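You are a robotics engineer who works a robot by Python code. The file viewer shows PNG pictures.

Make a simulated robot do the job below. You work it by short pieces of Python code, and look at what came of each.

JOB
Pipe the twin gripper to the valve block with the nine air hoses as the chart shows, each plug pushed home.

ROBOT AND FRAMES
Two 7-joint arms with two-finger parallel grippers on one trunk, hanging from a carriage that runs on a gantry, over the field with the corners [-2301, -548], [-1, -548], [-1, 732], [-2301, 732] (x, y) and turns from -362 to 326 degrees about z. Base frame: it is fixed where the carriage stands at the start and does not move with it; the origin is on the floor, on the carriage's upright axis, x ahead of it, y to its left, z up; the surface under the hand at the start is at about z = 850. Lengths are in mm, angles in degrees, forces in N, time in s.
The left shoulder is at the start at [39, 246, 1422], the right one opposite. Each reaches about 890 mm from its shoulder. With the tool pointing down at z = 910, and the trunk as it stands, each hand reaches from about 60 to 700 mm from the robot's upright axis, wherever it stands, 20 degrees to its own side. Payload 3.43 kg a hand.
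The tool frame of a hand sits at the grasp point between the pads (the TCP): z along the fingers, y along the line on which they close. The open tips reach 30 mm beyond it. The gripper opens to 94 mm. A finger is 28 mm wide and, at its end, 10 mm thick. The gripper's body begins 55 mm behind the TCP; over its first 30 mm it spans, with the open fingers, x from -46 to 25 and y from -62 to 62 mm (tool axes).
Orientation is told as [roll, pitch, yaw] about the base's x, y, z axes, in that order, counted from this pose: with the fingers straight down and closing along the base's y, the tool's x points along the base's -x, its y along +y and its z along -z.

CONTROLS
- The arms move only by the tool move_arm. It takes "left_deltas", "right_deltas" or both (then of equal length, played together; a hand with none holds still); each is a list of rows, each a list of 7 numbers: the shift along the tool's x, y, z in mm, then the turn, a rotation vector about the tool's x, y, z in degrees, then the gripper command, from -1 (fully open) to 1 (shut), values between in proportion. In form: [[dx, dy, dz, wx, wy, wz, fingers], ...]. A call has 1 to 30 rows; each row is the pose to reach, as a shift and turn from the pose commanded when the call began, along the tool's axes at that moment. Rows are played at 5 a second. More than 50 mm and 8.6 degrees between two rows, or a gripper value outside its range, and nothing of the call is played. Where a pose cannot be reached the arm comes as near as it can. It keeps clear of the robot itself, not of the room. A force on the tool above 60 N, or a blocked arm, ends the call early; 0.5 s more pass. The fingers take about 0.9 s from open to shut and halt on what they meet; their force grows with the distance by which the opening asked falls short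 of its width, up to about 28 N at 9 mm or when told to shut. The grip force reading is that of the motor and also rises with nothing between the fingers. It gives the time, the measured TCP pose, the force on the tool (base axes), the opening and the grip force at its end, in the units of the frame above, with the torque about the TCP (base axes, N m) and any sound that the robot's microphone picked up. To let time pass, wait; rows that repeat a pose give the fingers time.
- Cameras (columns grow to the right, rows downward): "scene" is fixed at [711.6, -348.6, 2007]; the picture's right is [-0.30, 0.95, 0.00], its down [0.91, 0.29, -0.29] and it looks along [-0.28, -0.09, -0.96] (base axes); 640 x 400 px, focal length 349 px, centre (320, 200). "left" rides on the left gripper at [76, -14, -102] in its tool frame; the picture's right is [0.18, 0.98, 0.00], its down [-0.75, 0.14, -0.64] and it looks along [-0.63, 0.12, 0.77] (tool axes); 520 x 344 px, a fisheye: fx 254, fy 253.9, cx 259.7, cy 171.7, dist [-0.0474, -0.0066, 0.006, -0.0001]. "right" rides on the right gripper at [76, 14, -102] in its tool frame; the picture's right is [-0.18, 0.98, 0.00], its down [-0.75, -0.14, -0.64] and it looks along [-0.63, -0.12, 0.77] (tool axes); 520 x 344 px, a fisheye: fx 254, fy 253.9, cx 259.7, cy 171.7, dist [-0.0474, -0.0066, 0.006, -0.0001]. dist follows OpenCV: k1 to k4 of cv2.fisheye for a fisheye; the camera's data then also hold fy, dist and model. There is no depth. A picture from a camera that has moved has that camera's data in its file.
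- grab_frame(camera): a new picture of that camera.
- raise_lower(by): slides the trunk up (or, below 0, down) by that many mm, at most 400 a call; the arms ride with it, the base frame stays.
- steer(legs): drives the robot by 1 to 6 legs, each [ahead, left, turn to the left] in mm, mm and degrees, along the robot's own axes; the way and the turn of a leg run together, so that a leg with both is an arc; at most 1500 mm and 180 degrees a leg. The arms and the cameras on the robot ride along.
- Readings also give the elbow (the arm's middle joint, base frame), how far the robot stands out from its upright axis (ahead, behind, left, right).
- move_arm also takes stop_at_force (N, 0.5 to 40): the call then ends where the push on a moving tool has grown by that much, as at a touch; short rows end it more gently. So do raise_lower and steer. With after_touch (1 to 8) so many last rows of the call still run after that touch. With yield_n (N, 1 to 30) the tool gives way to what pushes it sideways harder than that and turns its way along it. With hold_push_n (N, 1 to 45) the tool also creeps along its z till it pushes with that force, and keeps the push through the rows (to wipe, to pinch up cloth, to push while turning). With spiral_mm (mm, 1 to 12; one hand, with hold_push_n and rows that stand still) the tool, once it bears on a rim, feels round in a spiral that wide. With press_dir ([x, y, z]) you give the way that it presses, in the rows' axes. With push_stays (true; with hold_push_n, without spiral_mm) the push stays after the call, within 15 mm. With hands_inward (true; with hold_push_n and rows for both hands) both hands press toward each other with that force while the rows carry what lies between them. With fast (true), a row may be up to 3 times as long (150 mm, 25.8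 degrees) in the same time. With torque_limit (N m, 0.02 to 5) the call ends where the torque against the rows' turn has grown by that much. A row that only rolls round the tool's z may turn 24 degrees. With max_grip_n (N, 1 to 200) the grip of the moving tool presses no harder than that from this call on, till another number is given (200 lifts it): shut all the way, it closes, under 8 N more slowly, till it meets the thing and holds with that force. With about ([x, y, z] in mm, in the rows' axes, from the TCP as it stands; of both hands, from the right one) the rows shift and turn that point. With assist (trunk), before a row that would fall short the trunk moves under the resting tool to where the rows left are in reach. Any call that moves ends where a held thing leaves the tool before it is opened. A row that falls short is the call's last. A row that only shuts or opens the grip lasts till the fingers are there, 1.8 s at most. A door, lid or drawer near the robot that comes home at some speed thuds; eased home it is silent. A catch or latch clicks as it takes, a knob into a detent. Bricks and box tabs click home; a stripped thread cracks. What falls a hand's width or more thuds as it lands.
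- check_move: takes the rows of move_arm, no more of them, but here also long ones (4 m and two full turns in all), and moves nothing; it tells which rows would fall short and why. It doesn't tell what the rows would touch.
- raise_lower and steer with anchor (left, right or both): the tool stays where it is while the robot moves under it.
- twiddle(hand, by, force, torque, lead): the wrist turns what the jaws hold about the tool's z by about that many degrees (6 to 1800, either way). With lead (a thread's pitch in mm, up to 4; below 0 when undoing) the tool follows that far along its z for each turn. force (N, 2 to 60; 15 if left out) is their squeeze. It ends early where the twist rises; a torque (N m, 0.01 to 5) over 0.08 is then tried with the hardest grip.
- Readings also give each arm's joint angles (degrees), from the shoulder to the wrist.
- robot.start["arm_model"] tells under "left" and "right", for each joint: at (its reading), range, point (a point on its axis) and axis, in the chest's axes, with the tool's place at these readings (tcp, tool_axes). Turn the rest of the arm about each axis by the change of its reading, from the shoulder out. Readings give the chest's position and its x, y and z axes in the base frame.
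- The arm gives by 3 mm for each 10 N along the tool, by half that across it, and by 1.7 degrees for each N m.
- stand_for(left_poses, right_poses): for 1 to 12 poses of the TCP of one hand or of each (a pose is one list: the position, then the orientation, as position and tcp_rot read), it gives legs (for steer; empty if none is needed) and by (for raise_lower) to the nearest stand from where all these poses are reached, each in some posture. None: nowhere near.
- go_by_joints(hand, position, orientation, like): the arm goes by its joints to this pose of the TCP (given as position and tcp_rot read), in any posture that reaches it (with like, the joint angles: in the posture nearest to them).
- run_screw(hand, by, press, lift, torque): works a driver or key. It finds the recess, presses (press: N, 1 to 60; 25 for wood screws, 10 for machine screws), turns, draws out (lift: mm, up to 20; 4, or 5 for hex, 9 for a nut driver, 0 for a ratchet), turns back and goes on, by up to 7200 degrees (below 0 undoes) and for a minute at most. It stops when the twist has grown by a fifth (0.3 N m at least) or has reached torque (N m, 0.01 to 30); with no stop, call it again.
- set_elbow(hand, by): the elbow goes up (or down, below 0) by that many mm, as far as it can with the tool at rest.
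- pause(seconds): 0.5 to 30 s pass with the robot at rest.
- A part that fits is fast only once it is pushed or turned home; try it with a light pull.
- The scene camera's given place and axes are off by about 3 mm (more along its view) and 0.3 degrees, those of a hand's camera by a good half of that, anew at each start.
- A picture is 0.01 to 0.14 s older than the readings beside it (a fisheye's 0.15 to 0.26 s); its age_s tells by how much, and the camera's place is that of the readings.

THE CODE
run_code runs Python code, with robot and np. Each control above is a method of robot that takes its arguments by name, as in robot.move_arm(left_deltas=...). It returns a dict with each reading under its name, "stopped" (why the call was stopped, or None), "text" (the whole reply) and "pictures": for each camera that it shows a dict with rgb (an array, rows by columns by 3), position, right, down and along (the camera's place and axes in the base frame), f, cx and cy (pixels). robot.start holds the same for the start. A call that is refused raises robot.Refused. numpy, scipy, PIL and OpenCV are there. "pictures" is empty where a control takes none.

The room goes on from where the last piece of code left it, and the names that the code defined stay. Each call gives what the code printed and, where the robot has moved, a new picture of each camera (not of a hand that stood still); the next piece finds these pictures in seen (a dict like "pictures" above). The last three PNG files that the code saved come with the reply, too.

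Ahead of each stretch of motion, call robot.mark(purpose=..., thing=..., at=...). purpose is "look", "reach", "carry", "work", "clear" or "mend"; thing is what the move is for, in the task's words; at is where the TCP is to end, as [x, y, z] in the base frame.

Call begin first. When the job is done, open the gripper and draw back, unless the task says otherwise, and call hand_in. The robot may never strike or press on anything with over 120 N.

Request:
begin()

```text
The code runs in /workdir/runs/start0.
clock: 0.0
left_position: [314.3, -58.1, 1225.8]
left_tcp_rot: [0.0, 0.0, -0.1]
left_contact_force: [-0.2, -0.3, 0.1]
left_wrist_torque: [-0.01, 0.03, -0.05]
left_opening: 94.0
left_gripper_force: 0.1
left_joint angles: [112.7, 1.2, -96.7, 113.6, -75.1, 18.3, -156.5]
left_elbow: [352.6, 220.7, 1548.4]
right_position: [361.3, -483.4, 1286.8]
right_tcp_rot: [0.0, 0.0, 0.0]
right_contact_force: [-1.0, -0.7, -0.2]
right_wrist_torque: [0.02, 0.0, 0.02]
right_opening: 93.8
right_gripper_force: 0.1
right_joint angles: [-3.3, 114.6, 8.3, 114.6, -83.4, 24.1, 118.5]
right_elbow: [79.6, -552.5, 1562.2]
trunk travel left (down, up): [-575.0, 206.0]
robot x, y, heading: [0.3, -1.1, -0.0]
stands out: [432.0, 94.0, 306.0, 633.0]
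chest position: [-1.7, -0.0, 1422.1]
chest axes: [[1.0, 0.0, 0.0], [0.0, 1.0, 0.0], [0.0, 0.0, 1.0]]
at 0 s; pictures: scene, right, left
```

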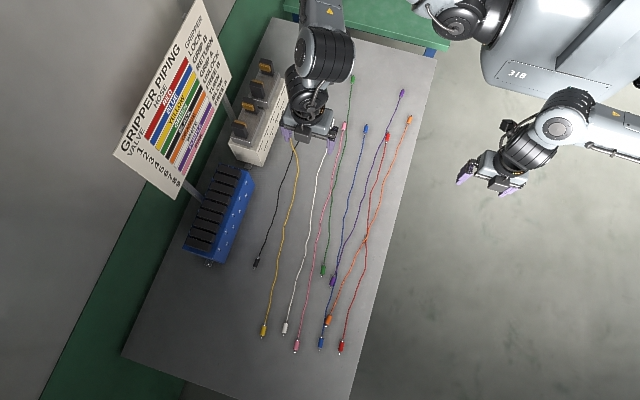

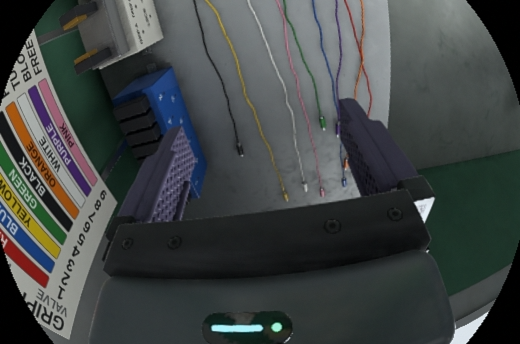

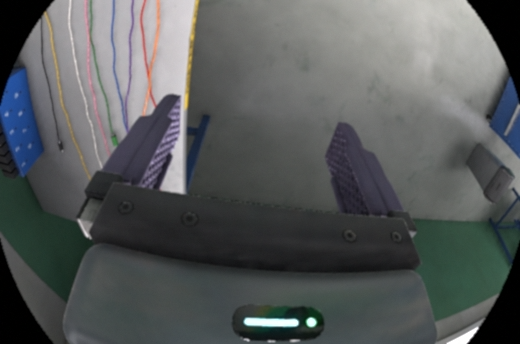

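```python
from PIL import Image
import cv2, json
print(robot.start.keys())
for k,v in robot.start.items():
    if k not in('pictures','text'): print(k, v)
P=robot.start['pictures']
for k,p in P.items():
    print(k,{a:b for a,b in p.items() if a!='rgb'})
def up(img,box,s,name):
    x0,y0,x1,y1=box
    im=Image.fromarray(np.asarray(img)[y0:y1,x0:x1]).resize(((x1-x0)*s,(y1-y0)*s),Image.BICUBIC); im.save(name)
up(P['scene']['rgb'],(100,0,300,290),4,'a.png')
up(P['scene']['rgb'],(230,60,440,370),4,'b.png')
up(P['right']['rgb'],(0,0,420,344),3,'c.png')
```

```text
dict_keys(['stopped', 'text', 'clock', 'left_position', 'left_tcp_rot', 'left_contact_force', 'left_wrist_torque', 'left_opening', 'left_gripper_force', 'left_joint angles', 'left_elbow', 'right_position', 'right_tcp_rot', 'right_contact_force', 'right_wrist_torque', 'right_opening', 'right_gripper_force', 'right_joint angles', 'right_elbow', 'trunk travel left (down, up)', 'robot x, y, heading', 'stands out', 'chest position', 'chest axes', 'pictures', 'arm_model'])
stopped None
clock 0.0
left_position [314.3, -58.1, 1225.8]
left_tcp_rot [0.0, 0.0, -0.1]
left_contact_force [-0.2, -0.3, 0.1]
left_wrist_torque [-0.01, 0.03, -0.05]
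left_opening 94.0
left_gripper_force 0.1
left_joint angles [112.7, 1.2, -96.7, 113.6, -75.1, 18.3, -156.5]
left_elbow [352.6, 220.7, 1548.4]
right_position [361.3, -483.4, 1286.8]
right_tcp_rot [0.0, 0.0, 0.0]
right_contact_force [-1.0, -0.7, -0.2]
right_wrist_torque [0.02, 0.0, 0.02]
right_opening 93.8
right_gripper_force 0.1
right_joint angles [-3.3, 114.6, 8.3, 114.6, -83.4, 24.1, 118.5]
right_elbow [79.6, -552.5, 1562.2]
trunk travel left (down, up) [-575.0, 206.0]
robot x, y, heading [0.3, -1.1, -0.0]
stands out [432.0, 94.0, 306.0, 633.0]
chest position [-1.7, -0.0, 1422.1]
chest axes [[1.0, 0.0, 0.0], [0.0, 1.0, 0.0], [0.0, 0.0, 1.0]]
arm_model {'left': {'at': [112.65, 1.23, -96.66, 113.62, -75.06, 18.25, -156.53], 'range': [[-66.0, 170.0], [-23.0, 147.0], [-147.0, 147.0], [2.0, 144.0], [-84.0, 84.0], [-115.0, 115.0], [-172.0, 172.0]], 'point': [[40.0, 173.2, 0.0], [40.0, 246.2, 0.0], [133.8, 248.4, 39.2], [354.6, 222.4, 127.4], [293.9, -49.4, 67.9], [316.3, -59.1, -6.3], [316.3, -59.1, -61.3]], 'axis': [[0.0, -1.0, 0.0], [-0.3852, 0.0, 0.9228], [-0.9226, -0.0215, -0.3851], [0.3803, 0.116, -0.9176], [-0.8711, 0.3782, -0.3132], [0.3983, 0.9173, 0.0001], [0.0, -0.0001, 1.0]], 'slides': [False, False, False, False, False, False, False], 'tcp': [316.3, -59.1, -196.3], 'tool_axes': [[-1.0, 0.0, 0.0], [0.0, 1.0, 0.0001], [0.0, 0.0001, -1.0]]}, 'right': {'at': [-3.27, 114.62, 8.28, 114.56, -83.37, 24.15, 118.52], 'range': [[-66.0, 170.0], [-23.0, 147.0], [-147.0, 147.0], [2.0, 144.0], [-84.0, 84.0], [-115.0, 115.0], [-172.0, 172.0]], 'point': [[40.0, -173.2, 0.0], [40.0, -246.2, 0.0], [42.4, -338.6, 42.3], [79.2, -552.3, 143.2], [346.3, -455.0, 126.2], [361.5, -483.1, 54.9], [361.5, -483.1, -0.1]], 'axis': [[0.0, -1.0, 0.0], [-0.9984, 0.0, 0.0571], [0.0238, -0.9091, 0.4159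], [-0.0924, 0.4122, 0.9064], [0.4354, -0.8019, 0.4091], [0.8788, 0.4772, 0.0], [0.0, -0.0001, -1.0]], 'slides': [False, False, False, False, False, False, False], 'tcp': [361.5, -483.1, -135.1], 'tool_axes': [[-1.0, 0.0004, 0.0], [0.0004, 1.0, -0.0001], [0.0, -0.0001, -1.0]]}}
scene {'position': array([ 711.6, -348.6, 2007. ]), 'right': array([-0.3038,  0.9527,  0.    ]), 'down': array([ 0.9105,  0.2903, -0.2944]), 'along': array([-0.2805, -0.0895, -0.9557]), 'f': 349.4, 'cx': 320.0, 'cy': 200.0, 'age_s': 0.033}
right {'position': array([ 284.7, -467.3, 1389.2]), 'right': array([0.1833, 0.983 , 0.    ]), 'down': array([ 0.7537, -0.1405,  0.6419]), 'along': array([ 0.6311, -0.1177, -0.7668]), 'f': 254.0, 'cx': 259.7, 'cy': 171.7, 'fy': 253.9, 'dist': array([-0.0474, -0.0066,  0.006 , -0.0001]), 'model': 'fisheye', 'age_s': 0.236}
left {'position': array([ 239.1,  -74.2, 1328.4]), 'right': array([-1.842e-01,  9.829e-01, -5.000e-04]), 'down': array([0.7534, 0.1415, 0.6421]), 'along': array([ 0.6312,  0.1179, -0.7666]), 'f': 254.0, 'cx': 259.7, 'cy': 171.7, 'fy': 253.9, 'dist': array([-0.0474, -0.0066,  0.006 , -0.0001]), 'model': 'fisheye', 'age_s': 0.176}
at 0 s; pictures: a.png, b.png, c.png
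```

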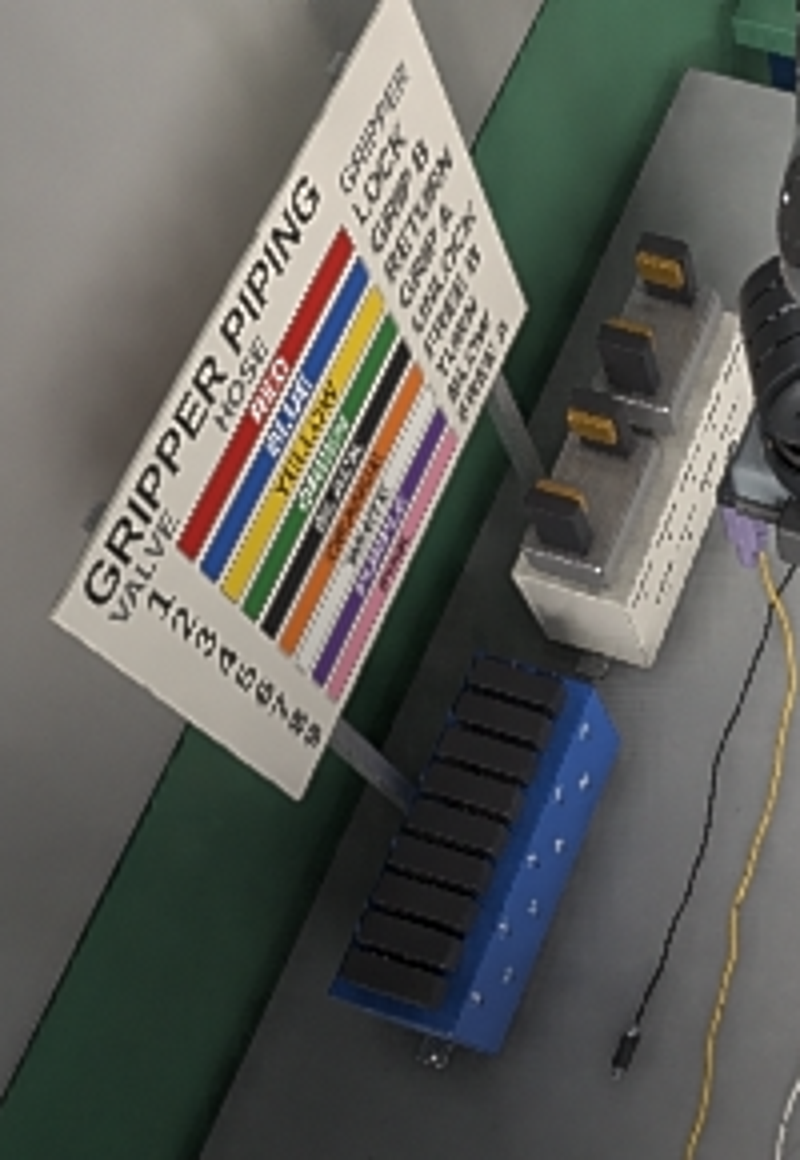

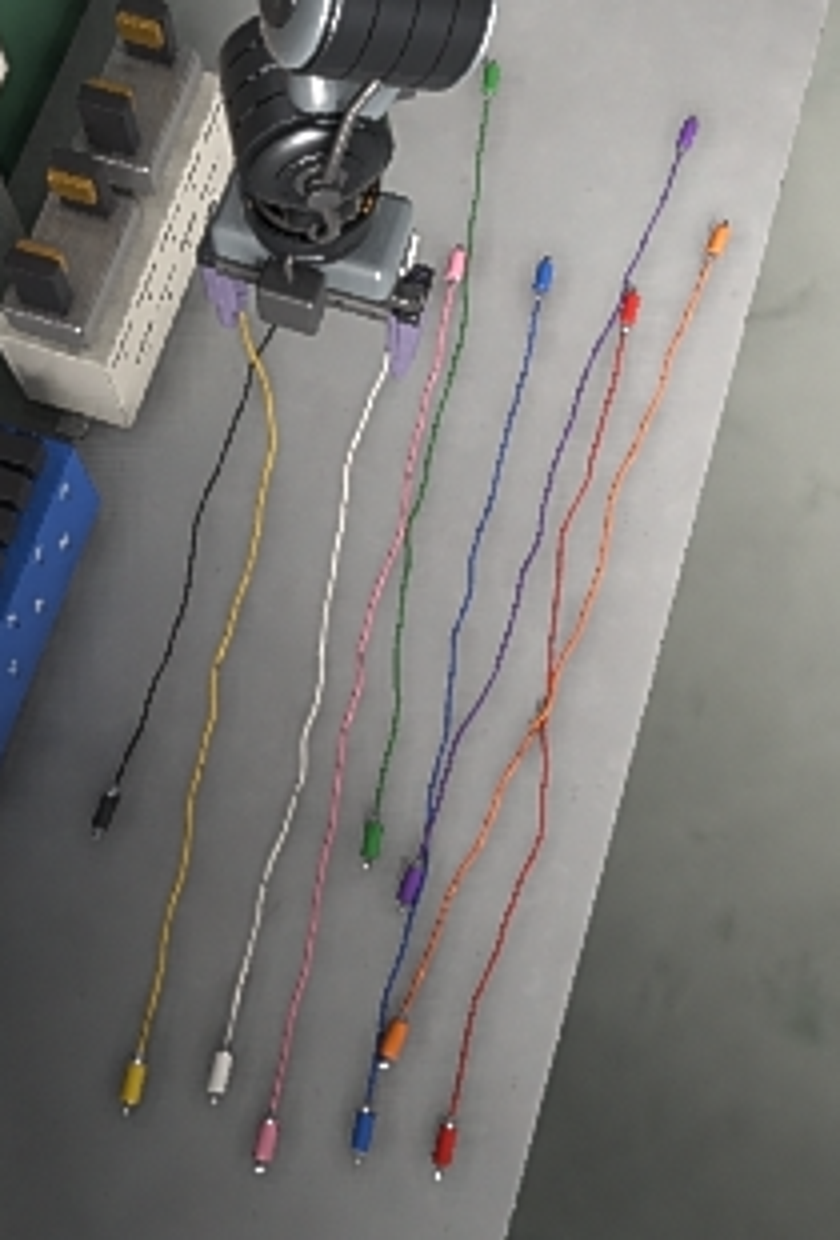

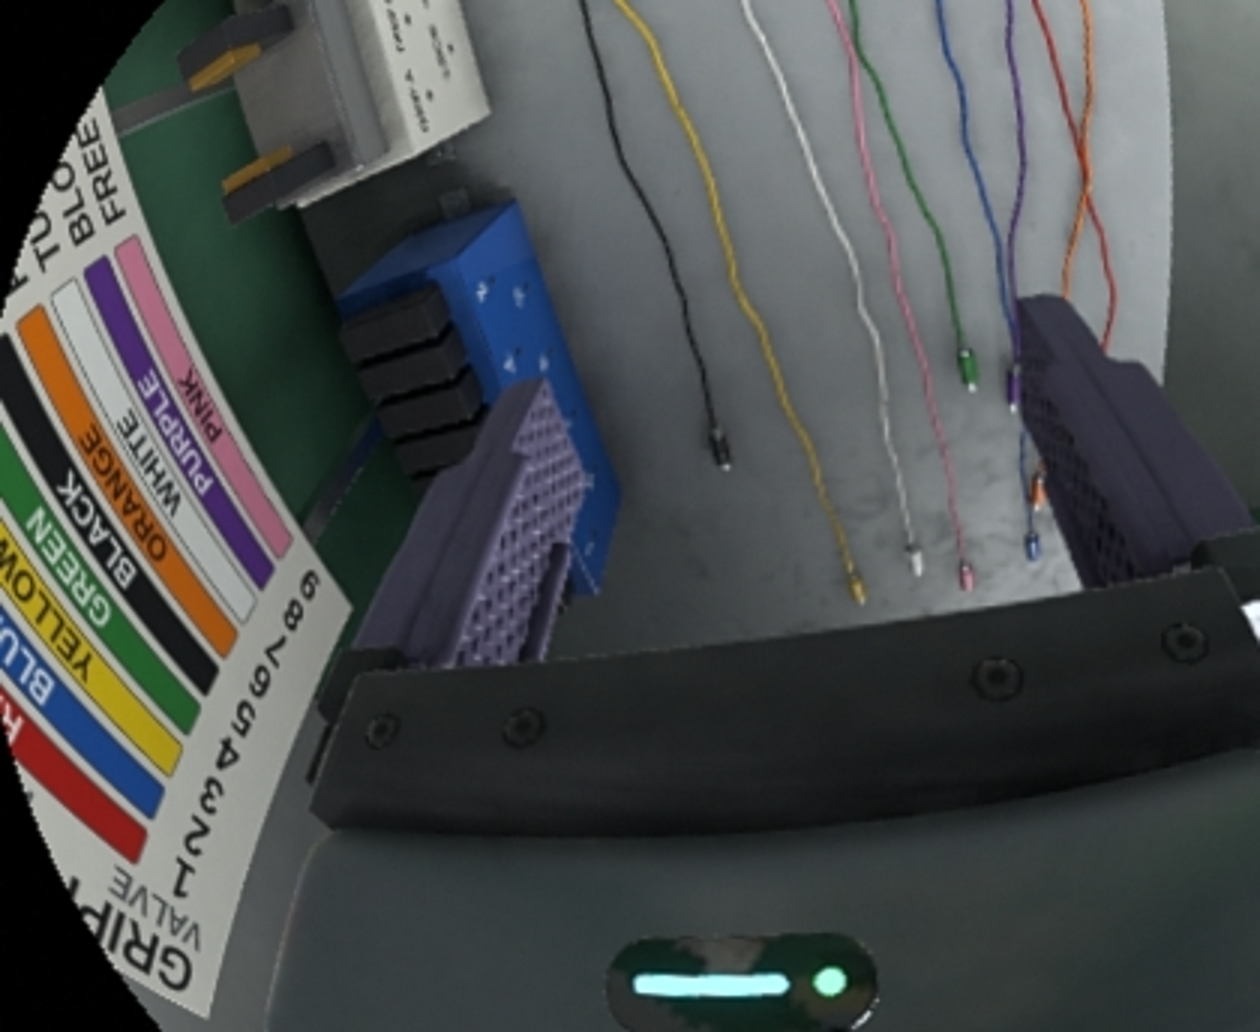

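```python
src = r'''
import numpy as np, cv2
from PIL import Image, ImageDraw
from scipy.spatial.transform import Rotation as Rot
def camR(p): return np.array([p['right'],p['down'],p['along']],float)
def proj(p,X):
    X=np.asarray(X,float); sh=X.shape[:-1]
    Y=(X.reshape(-1,3)-np.asarray(p['position']))@camR(p).T
    if p.get('model')=='fisheye':
        r=np.hypot(Y[:,0],Y[:,1]); th=np.arctan2(r,Y[:,2]); k=p['dist']
        td=th*(1+k[0]*th**2+k[1]*th**4+k[2]*th**6+k[3]*th**8)
        s=td/np.maximum(r,1e-9)
        uv=np.stack([p['f']*Y[:,0]*s+p['cx'],p['fy']*Y[:,1]*s+p['cy']],1)
    else:
        uv=np.stack([p['f']*Y[:,0]/Y[:,2]+p['cx'],p['f']*Y[:,1]/Y[:,2]+p['cy']],1)
    return uv.reshape(sh+(2,))
def ray(p,u,v):
    if p.get('model')=='fisheye':
        a=(u-p['cx'])/p['f']; b=(v-p['cy'])/p['fy']; td=np.hypot(a,b); k=p['dist']; th=td
        for i in range(20):
            th=td/(1+k[0]*th**2+k[1]*th**4+k[2]*th**6+k[3]*th**8)
        d=np.array([a/max(td,1e-9)*np.sin(th),b/max(td,1e-9)*np.sin(th),np.cos(th)])
    else:
        d=np.array([(u-p['cx'])/p['f'],(v-p['cy'])/p['f'],1.]); d/=np.linalg.norm(d)
    d=d@camR(p); return d/np.linalg.norm(d)
def onplane(p,u,v,P0,n):
    d=ray(p,u,v); o=np.asarray(p['position'],float); n=np.asarray(n,float)
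    return o+d*((np.asarray(P0,float)-o)@n)/(d@n)
def onz(p,u,v,z): return onplane(p,u,v,[0,0,z],[0,0,1])
def tri(obs):
    A=np.zeros((3,3)); b=np.zeros(3)
    for p,u,v in obs:
        d=ray(p,u,v); M=np.eye(3)-np.outer(d,d); A+=M; b+=M@np.asarray(p['position'],float)
    X=np.linalg.solve(A,b)
    return X,[np.round(proj(p,X)-[u,v],1) for p,u,v in obs]
def up(img,box,s,name):
    x0,y0,x1,y1=box
    im=Image.fromarray(np.asarray(img).astype(np.uint8)[y0:y1,x0:x1]).resize(((x1-x0)*s,(y1-y0)*s),Image.BICUBIC); im.save(name)
def rect(p,O,U,V,w,h,s,img=None):
    # picture of the plane O+a*U+b*V, a in w (range), b in h (range), s px/mm
    a=np.arange(w[0],w[1],1/s); b=np.arange(h[0],h[1],1/s)
    X=np.asarray(O,float)+a[None,:,None]*np.asarray(U,float)+b[:,None,None]*np.asarray(V,float)
    uv=proj(p,X).astype(np.float32)
    im=p['rgb'] if img is None else img
    return cv2.remap(np.asarray(im).astype(np.uint8),uv[...,0],uv[...,1],cv2.INTER_CUBIC)
def grid(im,w,h,s,step,col=(0,255,255),full=False):
    I=Image.fromarray(im); D=ImageDraw.Draw(I)
    for a in np.arange(np.ceil(w[0]/step)*step,w[1],step):
        x=(a-w[0])*s; D.line([x,0,x,I.size[1] if full else 8],fill=col); D.text((x+2,8),'%g'%a,fill=col)
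    for b in np.arange(np.ceil(h[0]/step)*step,h[1],step):
        y=(b-h[0])*s; D.line([0,y,I.size[0] if full else 8,y],fill=col); D.text((10,y+2),'%g'%b,fill=col)
    for a in np.arange(np.ceil(w[0]/step)*step,w[1],step):
        for b in np.arange(np.ceil(h[0]/step)*step,h[1],step):
            x=(a-w[0])*s;y=(b-h[0])*s; D.line([x-2,y,x+2,y],fill=col); D.line([x,y-2,x,y+2],fill=col)
    return I
'''
open('lib.py','w').write(src); exec(src)
def avg(cam,n=8):
    ims=[]; 
    for i in range(n):
        r=robot.grab_frame(camera=cam); p=r['pictures'][cam]; ims.append(p['rgb'].astype(float))
    p=dict(p); p['rgb']=np.clip(np.mean(ims,0)+.5,0,255).astype(np.uint8); return p
S0=avg('scene');R0=avg('right');L0=avg('left')
w=(-250,1100);h=(-1050,-150)
# view from robot side: right = -x ... simple map: col = x, row = -y
im=rect(S0,[0,0,855],[1,0,0],[0,-1,0],(-150,1150),(150,1050),1.2)
grid(im,(-150,1150),(150,1050),1.2,100).save('a.png')
im=rect(R0,[0,0,855],[1,0,0],[0,-1,0],(-150,1150),(150,1050),1.2)
grid(im,(-150,1150),(150,1050),1.2,100).save('b.png')
```

```text
at 0 s; pictures: a.png, b.png
```

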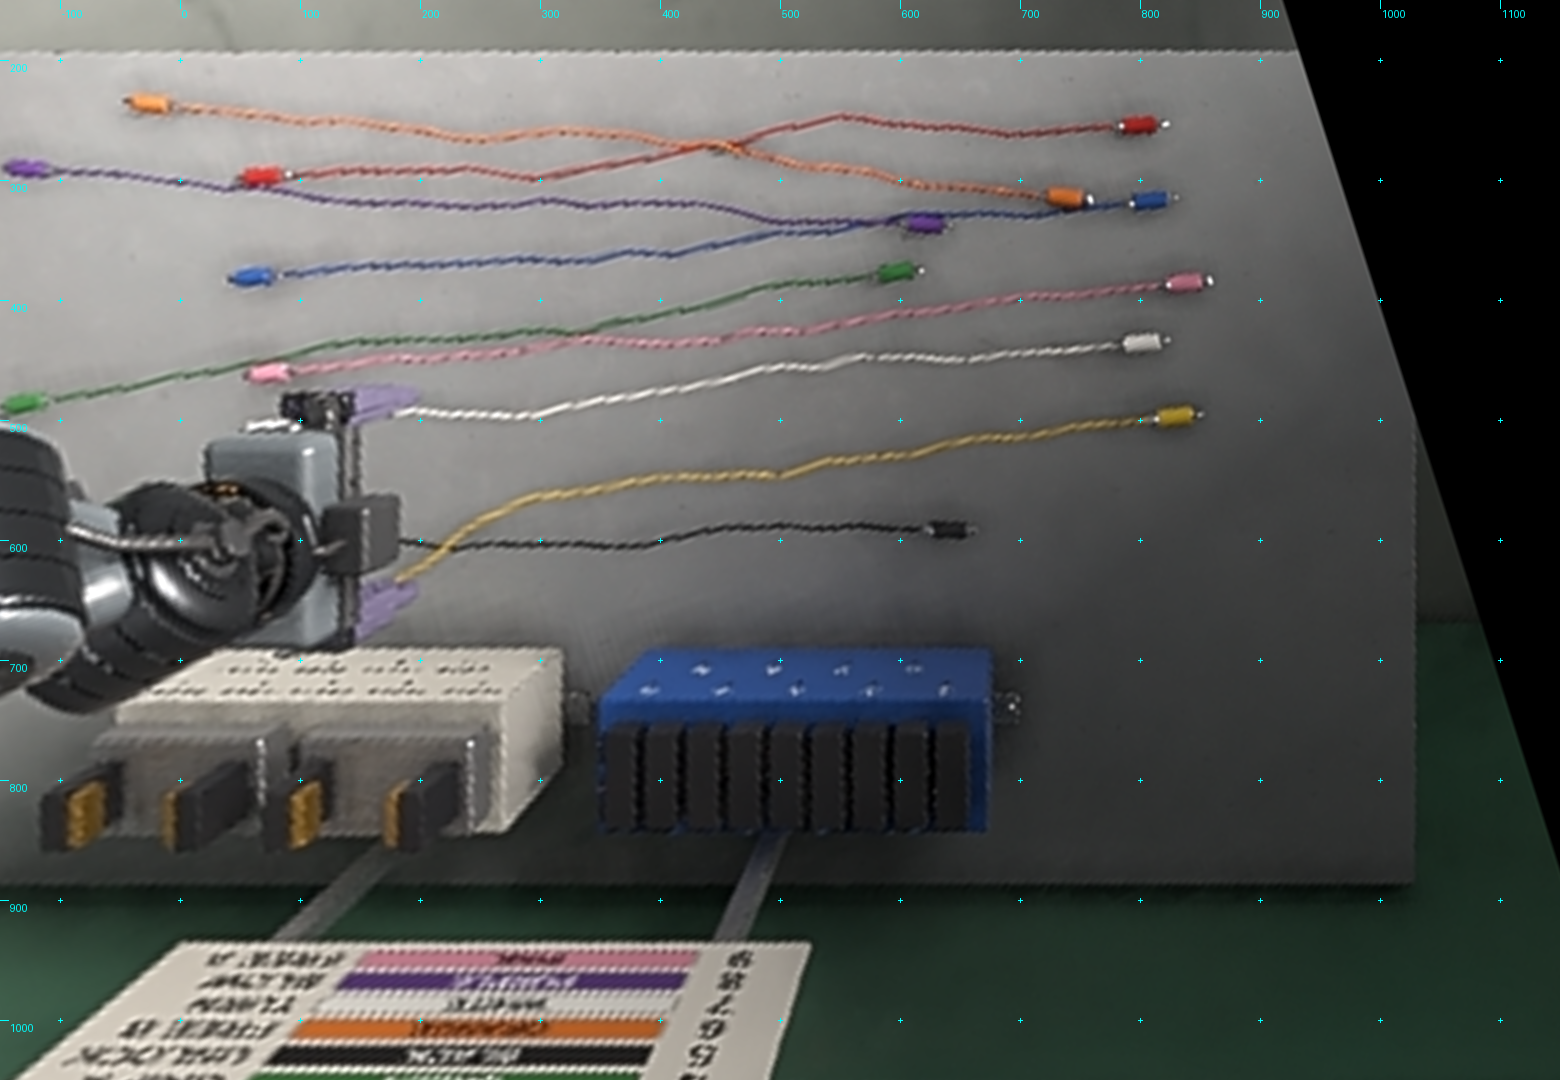

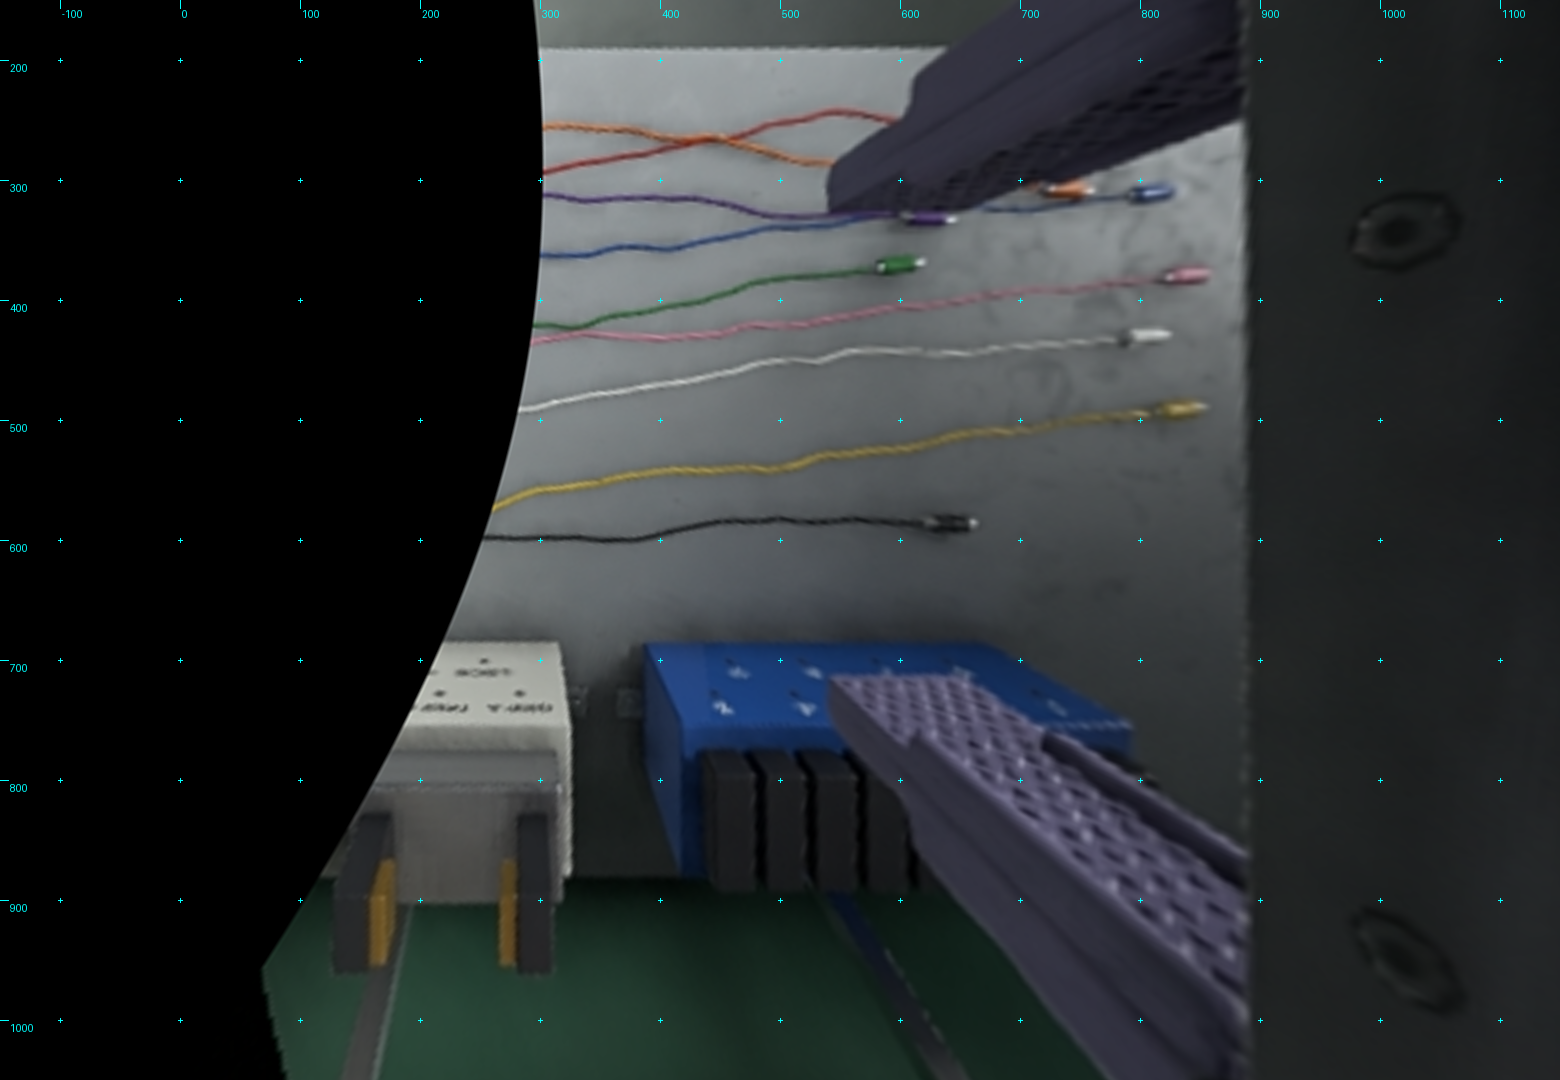

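```python
def face(p,y,xr,zr,s,step=20):
    # seen from +y: columns = -x, rows = -z
    im=rect(p,[0,y,0],[-1,0,0],[0,0,-1],(-xr[1],-xr[0]),(-zr[1],-zr[0]),s)
    return grid(im,(-xr[1],-xr[0]),(-zr[1],-zr[0]),s,step)
def stack(ims,name,axis=0):
    ims=[np.asarray(i) for i in ims]
    if axis==0:
        W=max(i.shape[1] for i in ims); ims=[np.pad(i,((0,2),(0,W-i.shape[1]),(0,0))) for i in ims]
    else:
        H=max(i.shape[0] for i in ims); ims=[np.pad(i,((0,H-i.shape[0]),(0,2),(0,0))) for i in ims]
    Image.fromarray(np.concatenate(ims,axis)).save(name)
stack([face(p,-686,(-20,720),(830,1000),2.2,50) for p in (S0,R0,L0)],'a.png')
up(L0['rgb'],(0,0,260,260),4,'b.png')
for nm,o in {'green':[(S0,323,271),(R0,322.5,123)],'black':[(S0,256.2,263),(R0,240,149)],'yellow':[(S0,263,331),(R0,285.5,196)]}.items():
    print(nm,tri(o))
```

```text
green (array([ 599.87458258, -372.07055026,  855.97578207]), [array([ 0.6, -0. ]), array([-0.7,  0.3])])
black (array([ 642.04691937, -587.79617558,  853.00387012]), [array([0.6, 0.2]), array([-0.8,  0.2])])
yellow (array([ 830.43586045, -492.87416376,  857.32830712]), [array([0.8, 0.2]), array([-0.8,  0.2])])
at 0 s; pictures: a.png, b.png
```

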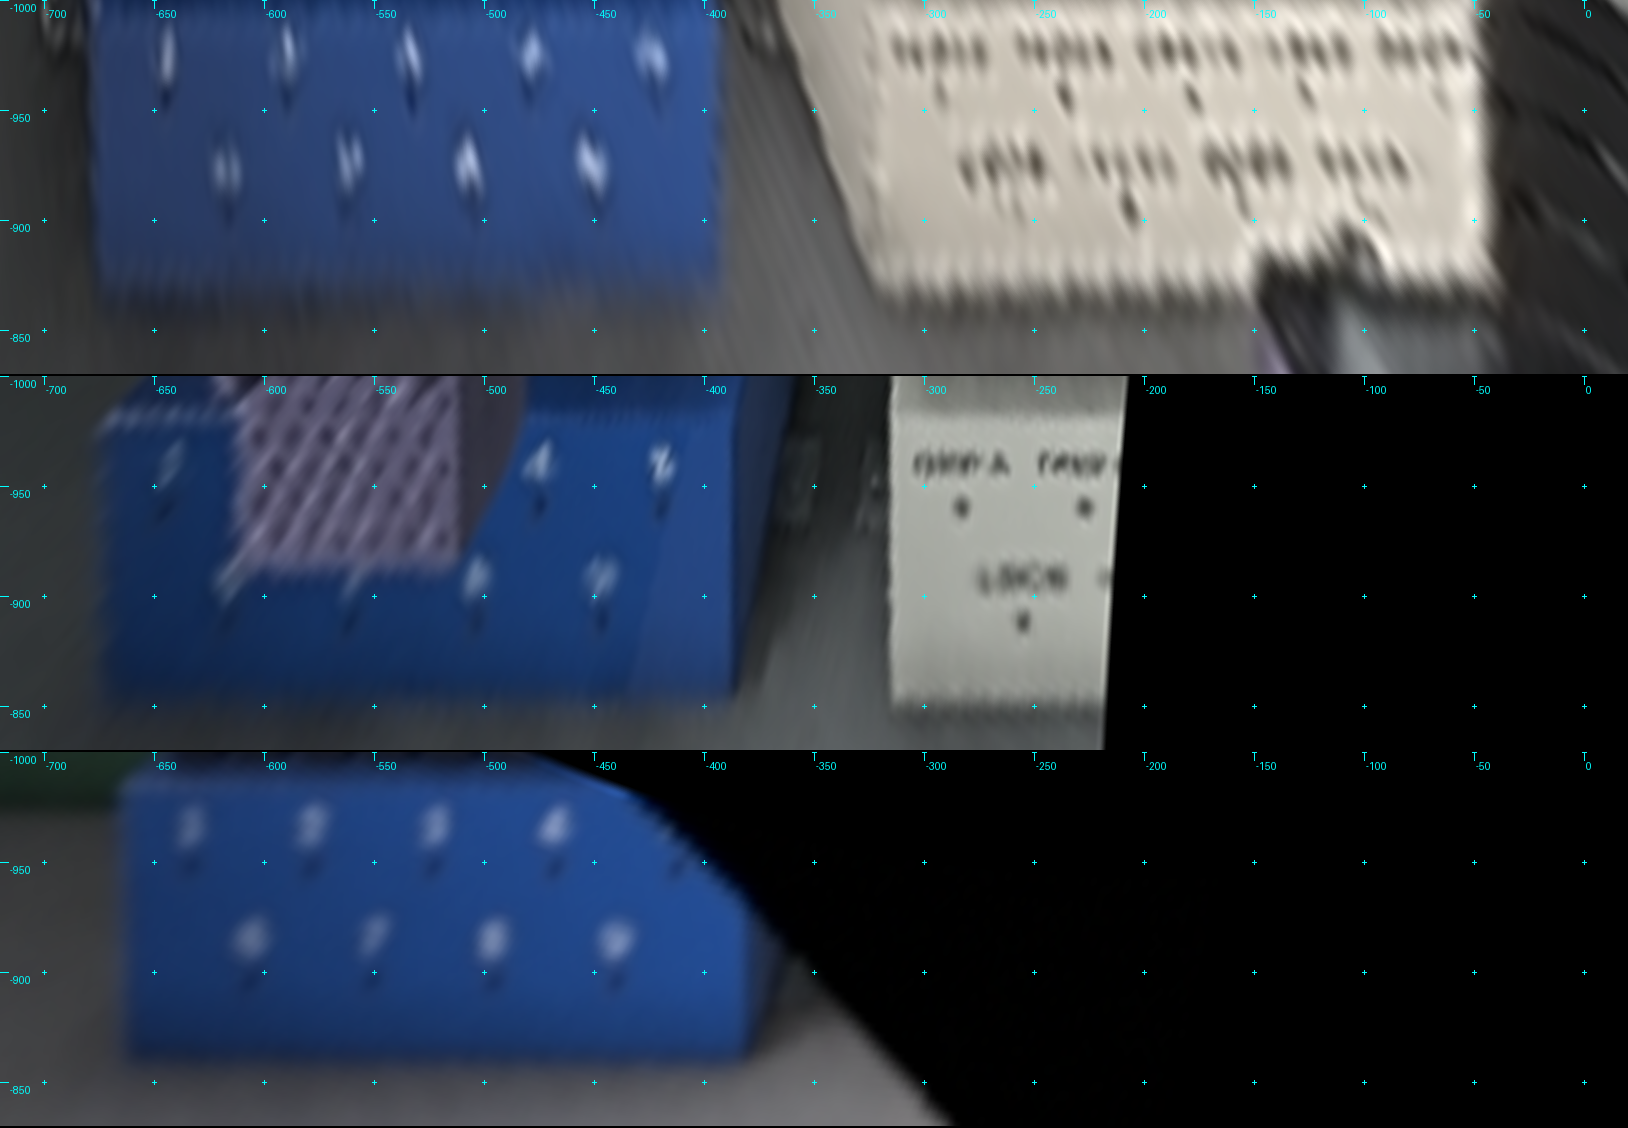

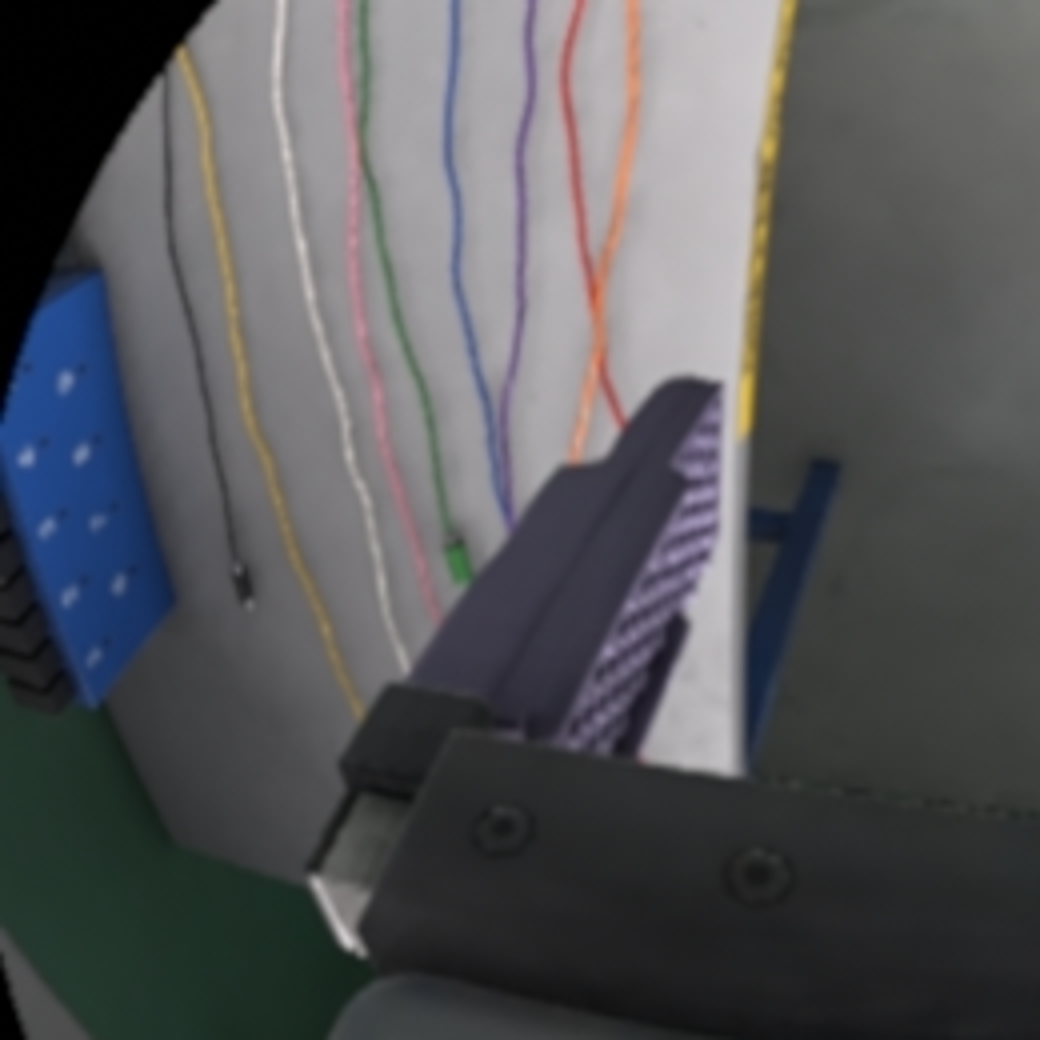

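```python
src2 = r'''
R0m=np.diag([-1.,1,-1])
def o2R(o): return Rot.from_euler('xyz',o,degrees=True).as_matrix()@R0m
def R2o(R): return Rot.from_matrix(R@R0m.T).as_euler('xyz',degrees=True)
def pose(r,h): return np.array(r[h+'_position'],float),o2R(r[h+'_tcp_rot'])
'''
open('lib.py','a').write(src2); exec(src2)
st=robot.start
ims=[]
for h,p in (('right',R0),('left',L0)):
    T,R=pose(st,h)
    print(h,(p['position']-T)@R, np.round(camR(p)@R,4))
    for sy in (-47,47):
        im=rect(p,T+R[:,1]*sy,R[:,0],R[:,2],(-40,40),(-60,45),5)
        ims.append(grid(im,(-40,40),(-60,45),5,10))
stack(ims,'a.png',1)
up(R0['rgb'],(90,80,450,240),4,'b.png')
up(S0['rgb'],(430,0,640,220),5,'c.png')
```

```text
right [  76.6   16.1 -102.4] [[-0.1833  0.983   0.    ]
 [-0.7537 -0.1405 -0.6419]
 [-0.6311 -0.1177  0.7668]]
left [  75.17178568  -16.23122417 -102.6       ] [[ 1.859e-01  9.826e-01  5.000e-04]
 [-7.532e-01  1.428e-01 -6.421e-01]
 [-6.310e-01  1.190e-01  7.666e-01]]
at 0 s; pictures: a.png, b.png, c.png
```

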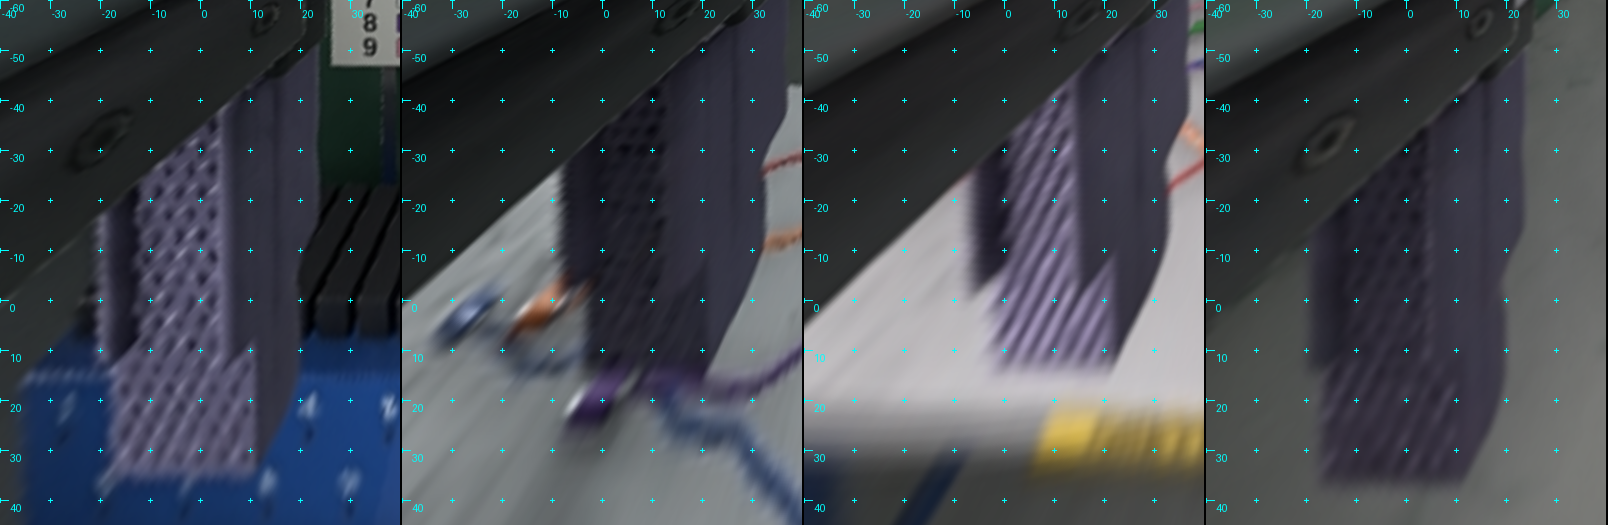

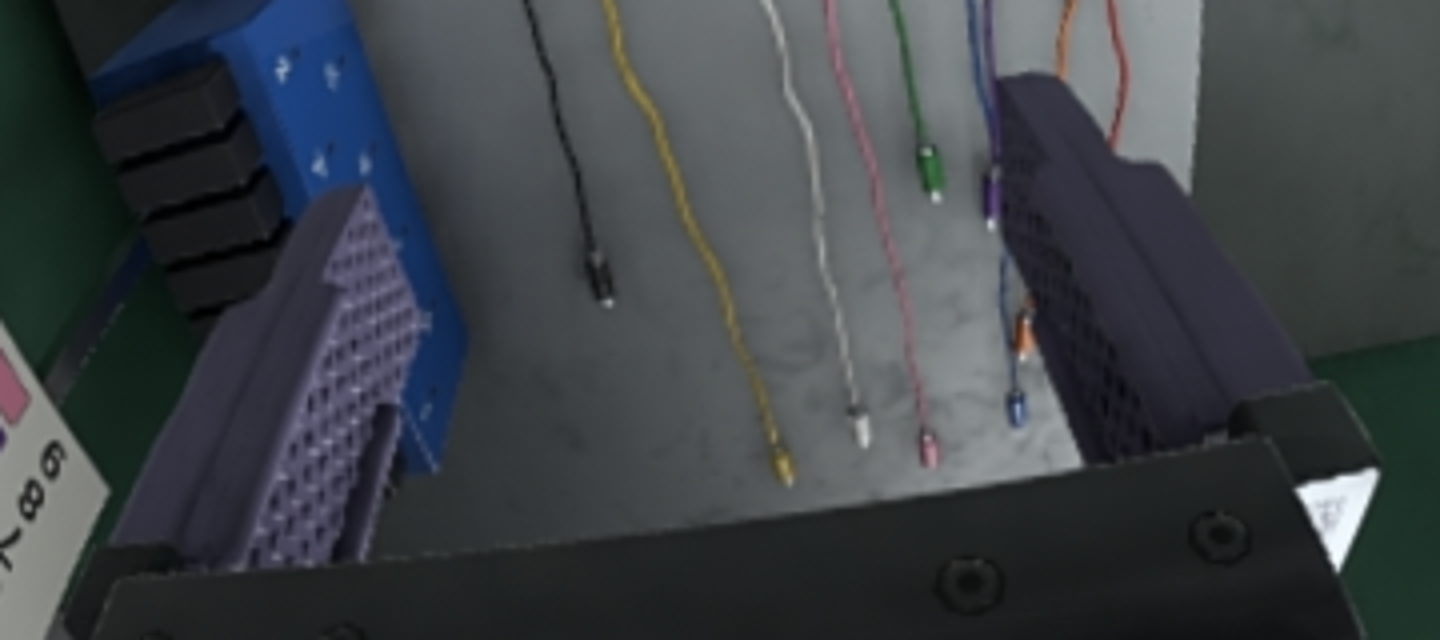

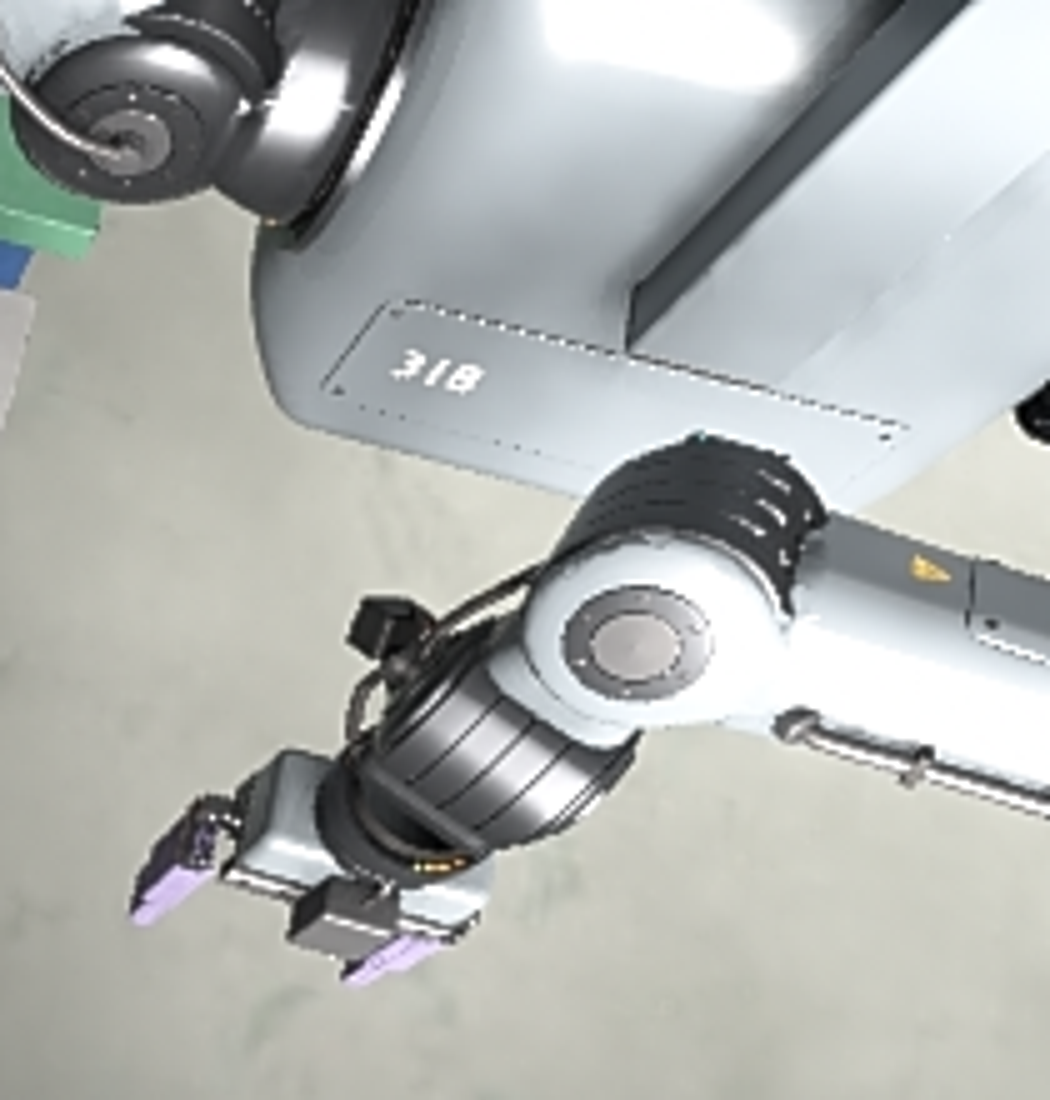

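```python
src3 = r'''
from scipy.optimize import least_squares
AM=robot.start['arm_model']
def fk(h,q,full=False):
    m=AM[h]; R=np.eye(3); t=np.zeros(3); pts=[]; axs=[]
    for i in range(7):
        p=np.array(m['point'][i]); a=np.array(m['axis'][i]); a=a/np.linalg.norm(a)
        pts.append(R@p+t); axs.append(R@a)
        th=np.radians(q[i]-m['at'][i]); K=np.array([[0,-a[2],a[1]],[a[2],0,-a[0]],[-a[1],a[0],0]])
        Ri=np.eye(3)+np.sin(th)*K+(1-np.cos(th))*K@K
        t=t+R@(p-Ri@p); R=R@Ri
    P=R@np.array(m['tcp'])+t; RR=R@np.array(m['tool_axes']).T
    return (P,RR,np.array(pts),np.array(axs)) if full else (P,RR)
def Rz(a): return Rot.from_euler('z',a,degrees=True).as_matrix()
def ik(h,stand,P,R,q0,margin=3,iters=60):
    x,y,hd,z=stand; Rc=Rz(hd)
    Pc=Rc.T@(np.asarray(P,float)-[x,y,z]); Rt=Rc.T@R
    rg=np.array(AM[h]['range']); lo=rg[:,0]+margin; hi=rg[:,1]-margin
    q=np.clip(np.array(q0,float),lo,hi)
    for it in range(iters):
        p,r,pts,axs=fk(h,q,True)
        e=np.r_[Pc-p,200*Rot.from_matrix(Rt@r.T).as_rotvec()]
        if np.linalg.norm(e)<0.3: break
        J=np.vstack([np.cross(axs,p-pts).T,200*axs.T])
        free=np.ones(7,bool)
        for k in range(3):
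            Jf=J*free; dq=np.degrees(Jf.T@np.linalg.solve(Jf@Jf.T+100*np.eye(6),e))
            bad=((q<=lo+1e-6)&(dq<0))|((q>=hi-1e-6)&(dq>0))
            if not bad.any(): break
            free&=~bad
        s=np.abs(dq).max(); 
        if s>15: dq*=15/s
        q=np.clip(q+dq,lo,hi)
    return q,np.linalg.norm(e)
'''
open('lib.py','a').write(src3); exec(src3)
TH=25
farp=[(835,-385),(830,-495),(800,-255),(805,-315),(800,-435),(740,-312),(620,-335),(597,-373),(640,-590)]
nearp=[(-25,-235),(-130,-290),(65,-297),(60,-380),(72,-460),(-130,-485),(50,-500),(90,-650),(-100,-600)]
Lp=[[x-15,y,882,0,-TH,0] for x,y in farp]+[[640,-650,965,0,-TH,-90],[420,-650,965,0,-TH,-90],[612,-660,915,0,-TH,-90]]
Rp=[[x+15,y,882,0,-TH,180] for x,y in nearp]+[[285,-650,965,0,-TH,-90],[65,-650,965,0,-TH,-90],[257,-660,915,0,-TH,-90]]
r=robot.stand_for(left_poses=Lp,right_poses=Rp); print(r['text'])
r=robot.stand_for(left_poses=Lp); print(r['text'])
r=robot.stand_for(right_poses=Rp); print(r['text'])
print(fk('left',[0]*7,True)); print(fk('right',[0]*7,True))
im=rect(S0,[0,0,855],[1,0,0],[0,-1,0],(-700,200),(0,1050),1)
grid(im,(-700,200),(0,1050),1,100).save('a.png')
```

```text
legs: None
by: None
legs: [[0.0, -375.0, 0.0], [0.0, 0.0, -60.0]]
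by: -200.0
legs: []
by: 0.0
(array([  40.26977219,  246.19691775, -889.97801056]), array([[-9.99999969e-01,  8.16774586e-05,  2.37208866e-04],
       [ 8.16759274e-05,  1.00000000e+00, -6.46314016e-06],
       [-2.37209392e-04, -6.44376571e-06, -9.99999977e-01]]), array([[  40.        ,  173.2       ,    0.        ],
       [  40.        ,  246.2       ,    0.        ],
       [  40.05422567,  246.21723553, -101.68538126],
       [  71.398856  ,  246.19994785, -338.80432578],
       [  40.15690383,  246.22444575, -621.86601486],
       [  40.22689368,  246.20660059, -699.97801639],
       [  40.2377501 ,  246.21129028, -754.97801512]]), array([[ 0.00000000e+00, -1.00000000e+00,  0.00000000e+00],
       [ 9.99999993e-01,  0.00000000e+00,  1.20217761e-04],
       [-1.04976953e-04, -3.45906066e-05,  9.99999994e-01],
       [-4.60182775e-05, -9.99999999e-01, -2.56155671e-05],
       [ 9.99999988e-01, -3.02122698e-05,  1.50153295e-04],
       [-9.78035712e-05, -9.99999995e-01,  1.47096008e-05],
       [-2.37208865e-04,  6.46314013e-06,  9.99999972e-01]]))
(array([  39.9263003 , -246.10064645, -889.94676359]), array([[-1.00000007e+00,  1.57404955e-05, -1.46966316e-04],
       [ 1.57307153e-05,  1.00000008e+00,  6.65295500e-05],
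       [ 1.47007374e-04,  6.65272427e-05, -9.99999992e-01]]), array([[  40.        , -173.2       ,    0.        ],
       [  40.        , -246.2       ,    0.        ],
       [  39.97503585, -246.22271127, -101.65042479],
       [  71.26047132, -246.17614623, -338.76634446],
       [  39.93470782, -246.17719431, -621.81651058],
       [  39.9493955 , -246.12416286, -699.94676702],
       [  39.94614594, -246.12312793, -754.94676692]]), array([[ 0.00000000e+00, -1.00000000e+00,  0.00000000e+00],
       [-9.99999998e-01,  0.00000000e+00,  5.70066613e-05],
       [-4.29771175e-05,  1.99704482e-05, -9.99999999e-01],
       [ 8.34409936e-06, -9.99999998e-01, -6.15906066e-05],
       [-9.99999999e-01, -4.24464237e-05,  3.41768431e-05],
       [ 7.96059874e-05, -9.99999997e-01, -1.88214707e-05],
       [-1.46966316e-04,  6.65295497e-05, -9.99999987e-01]]))
at 0 s; pictures: scene, a.png
```

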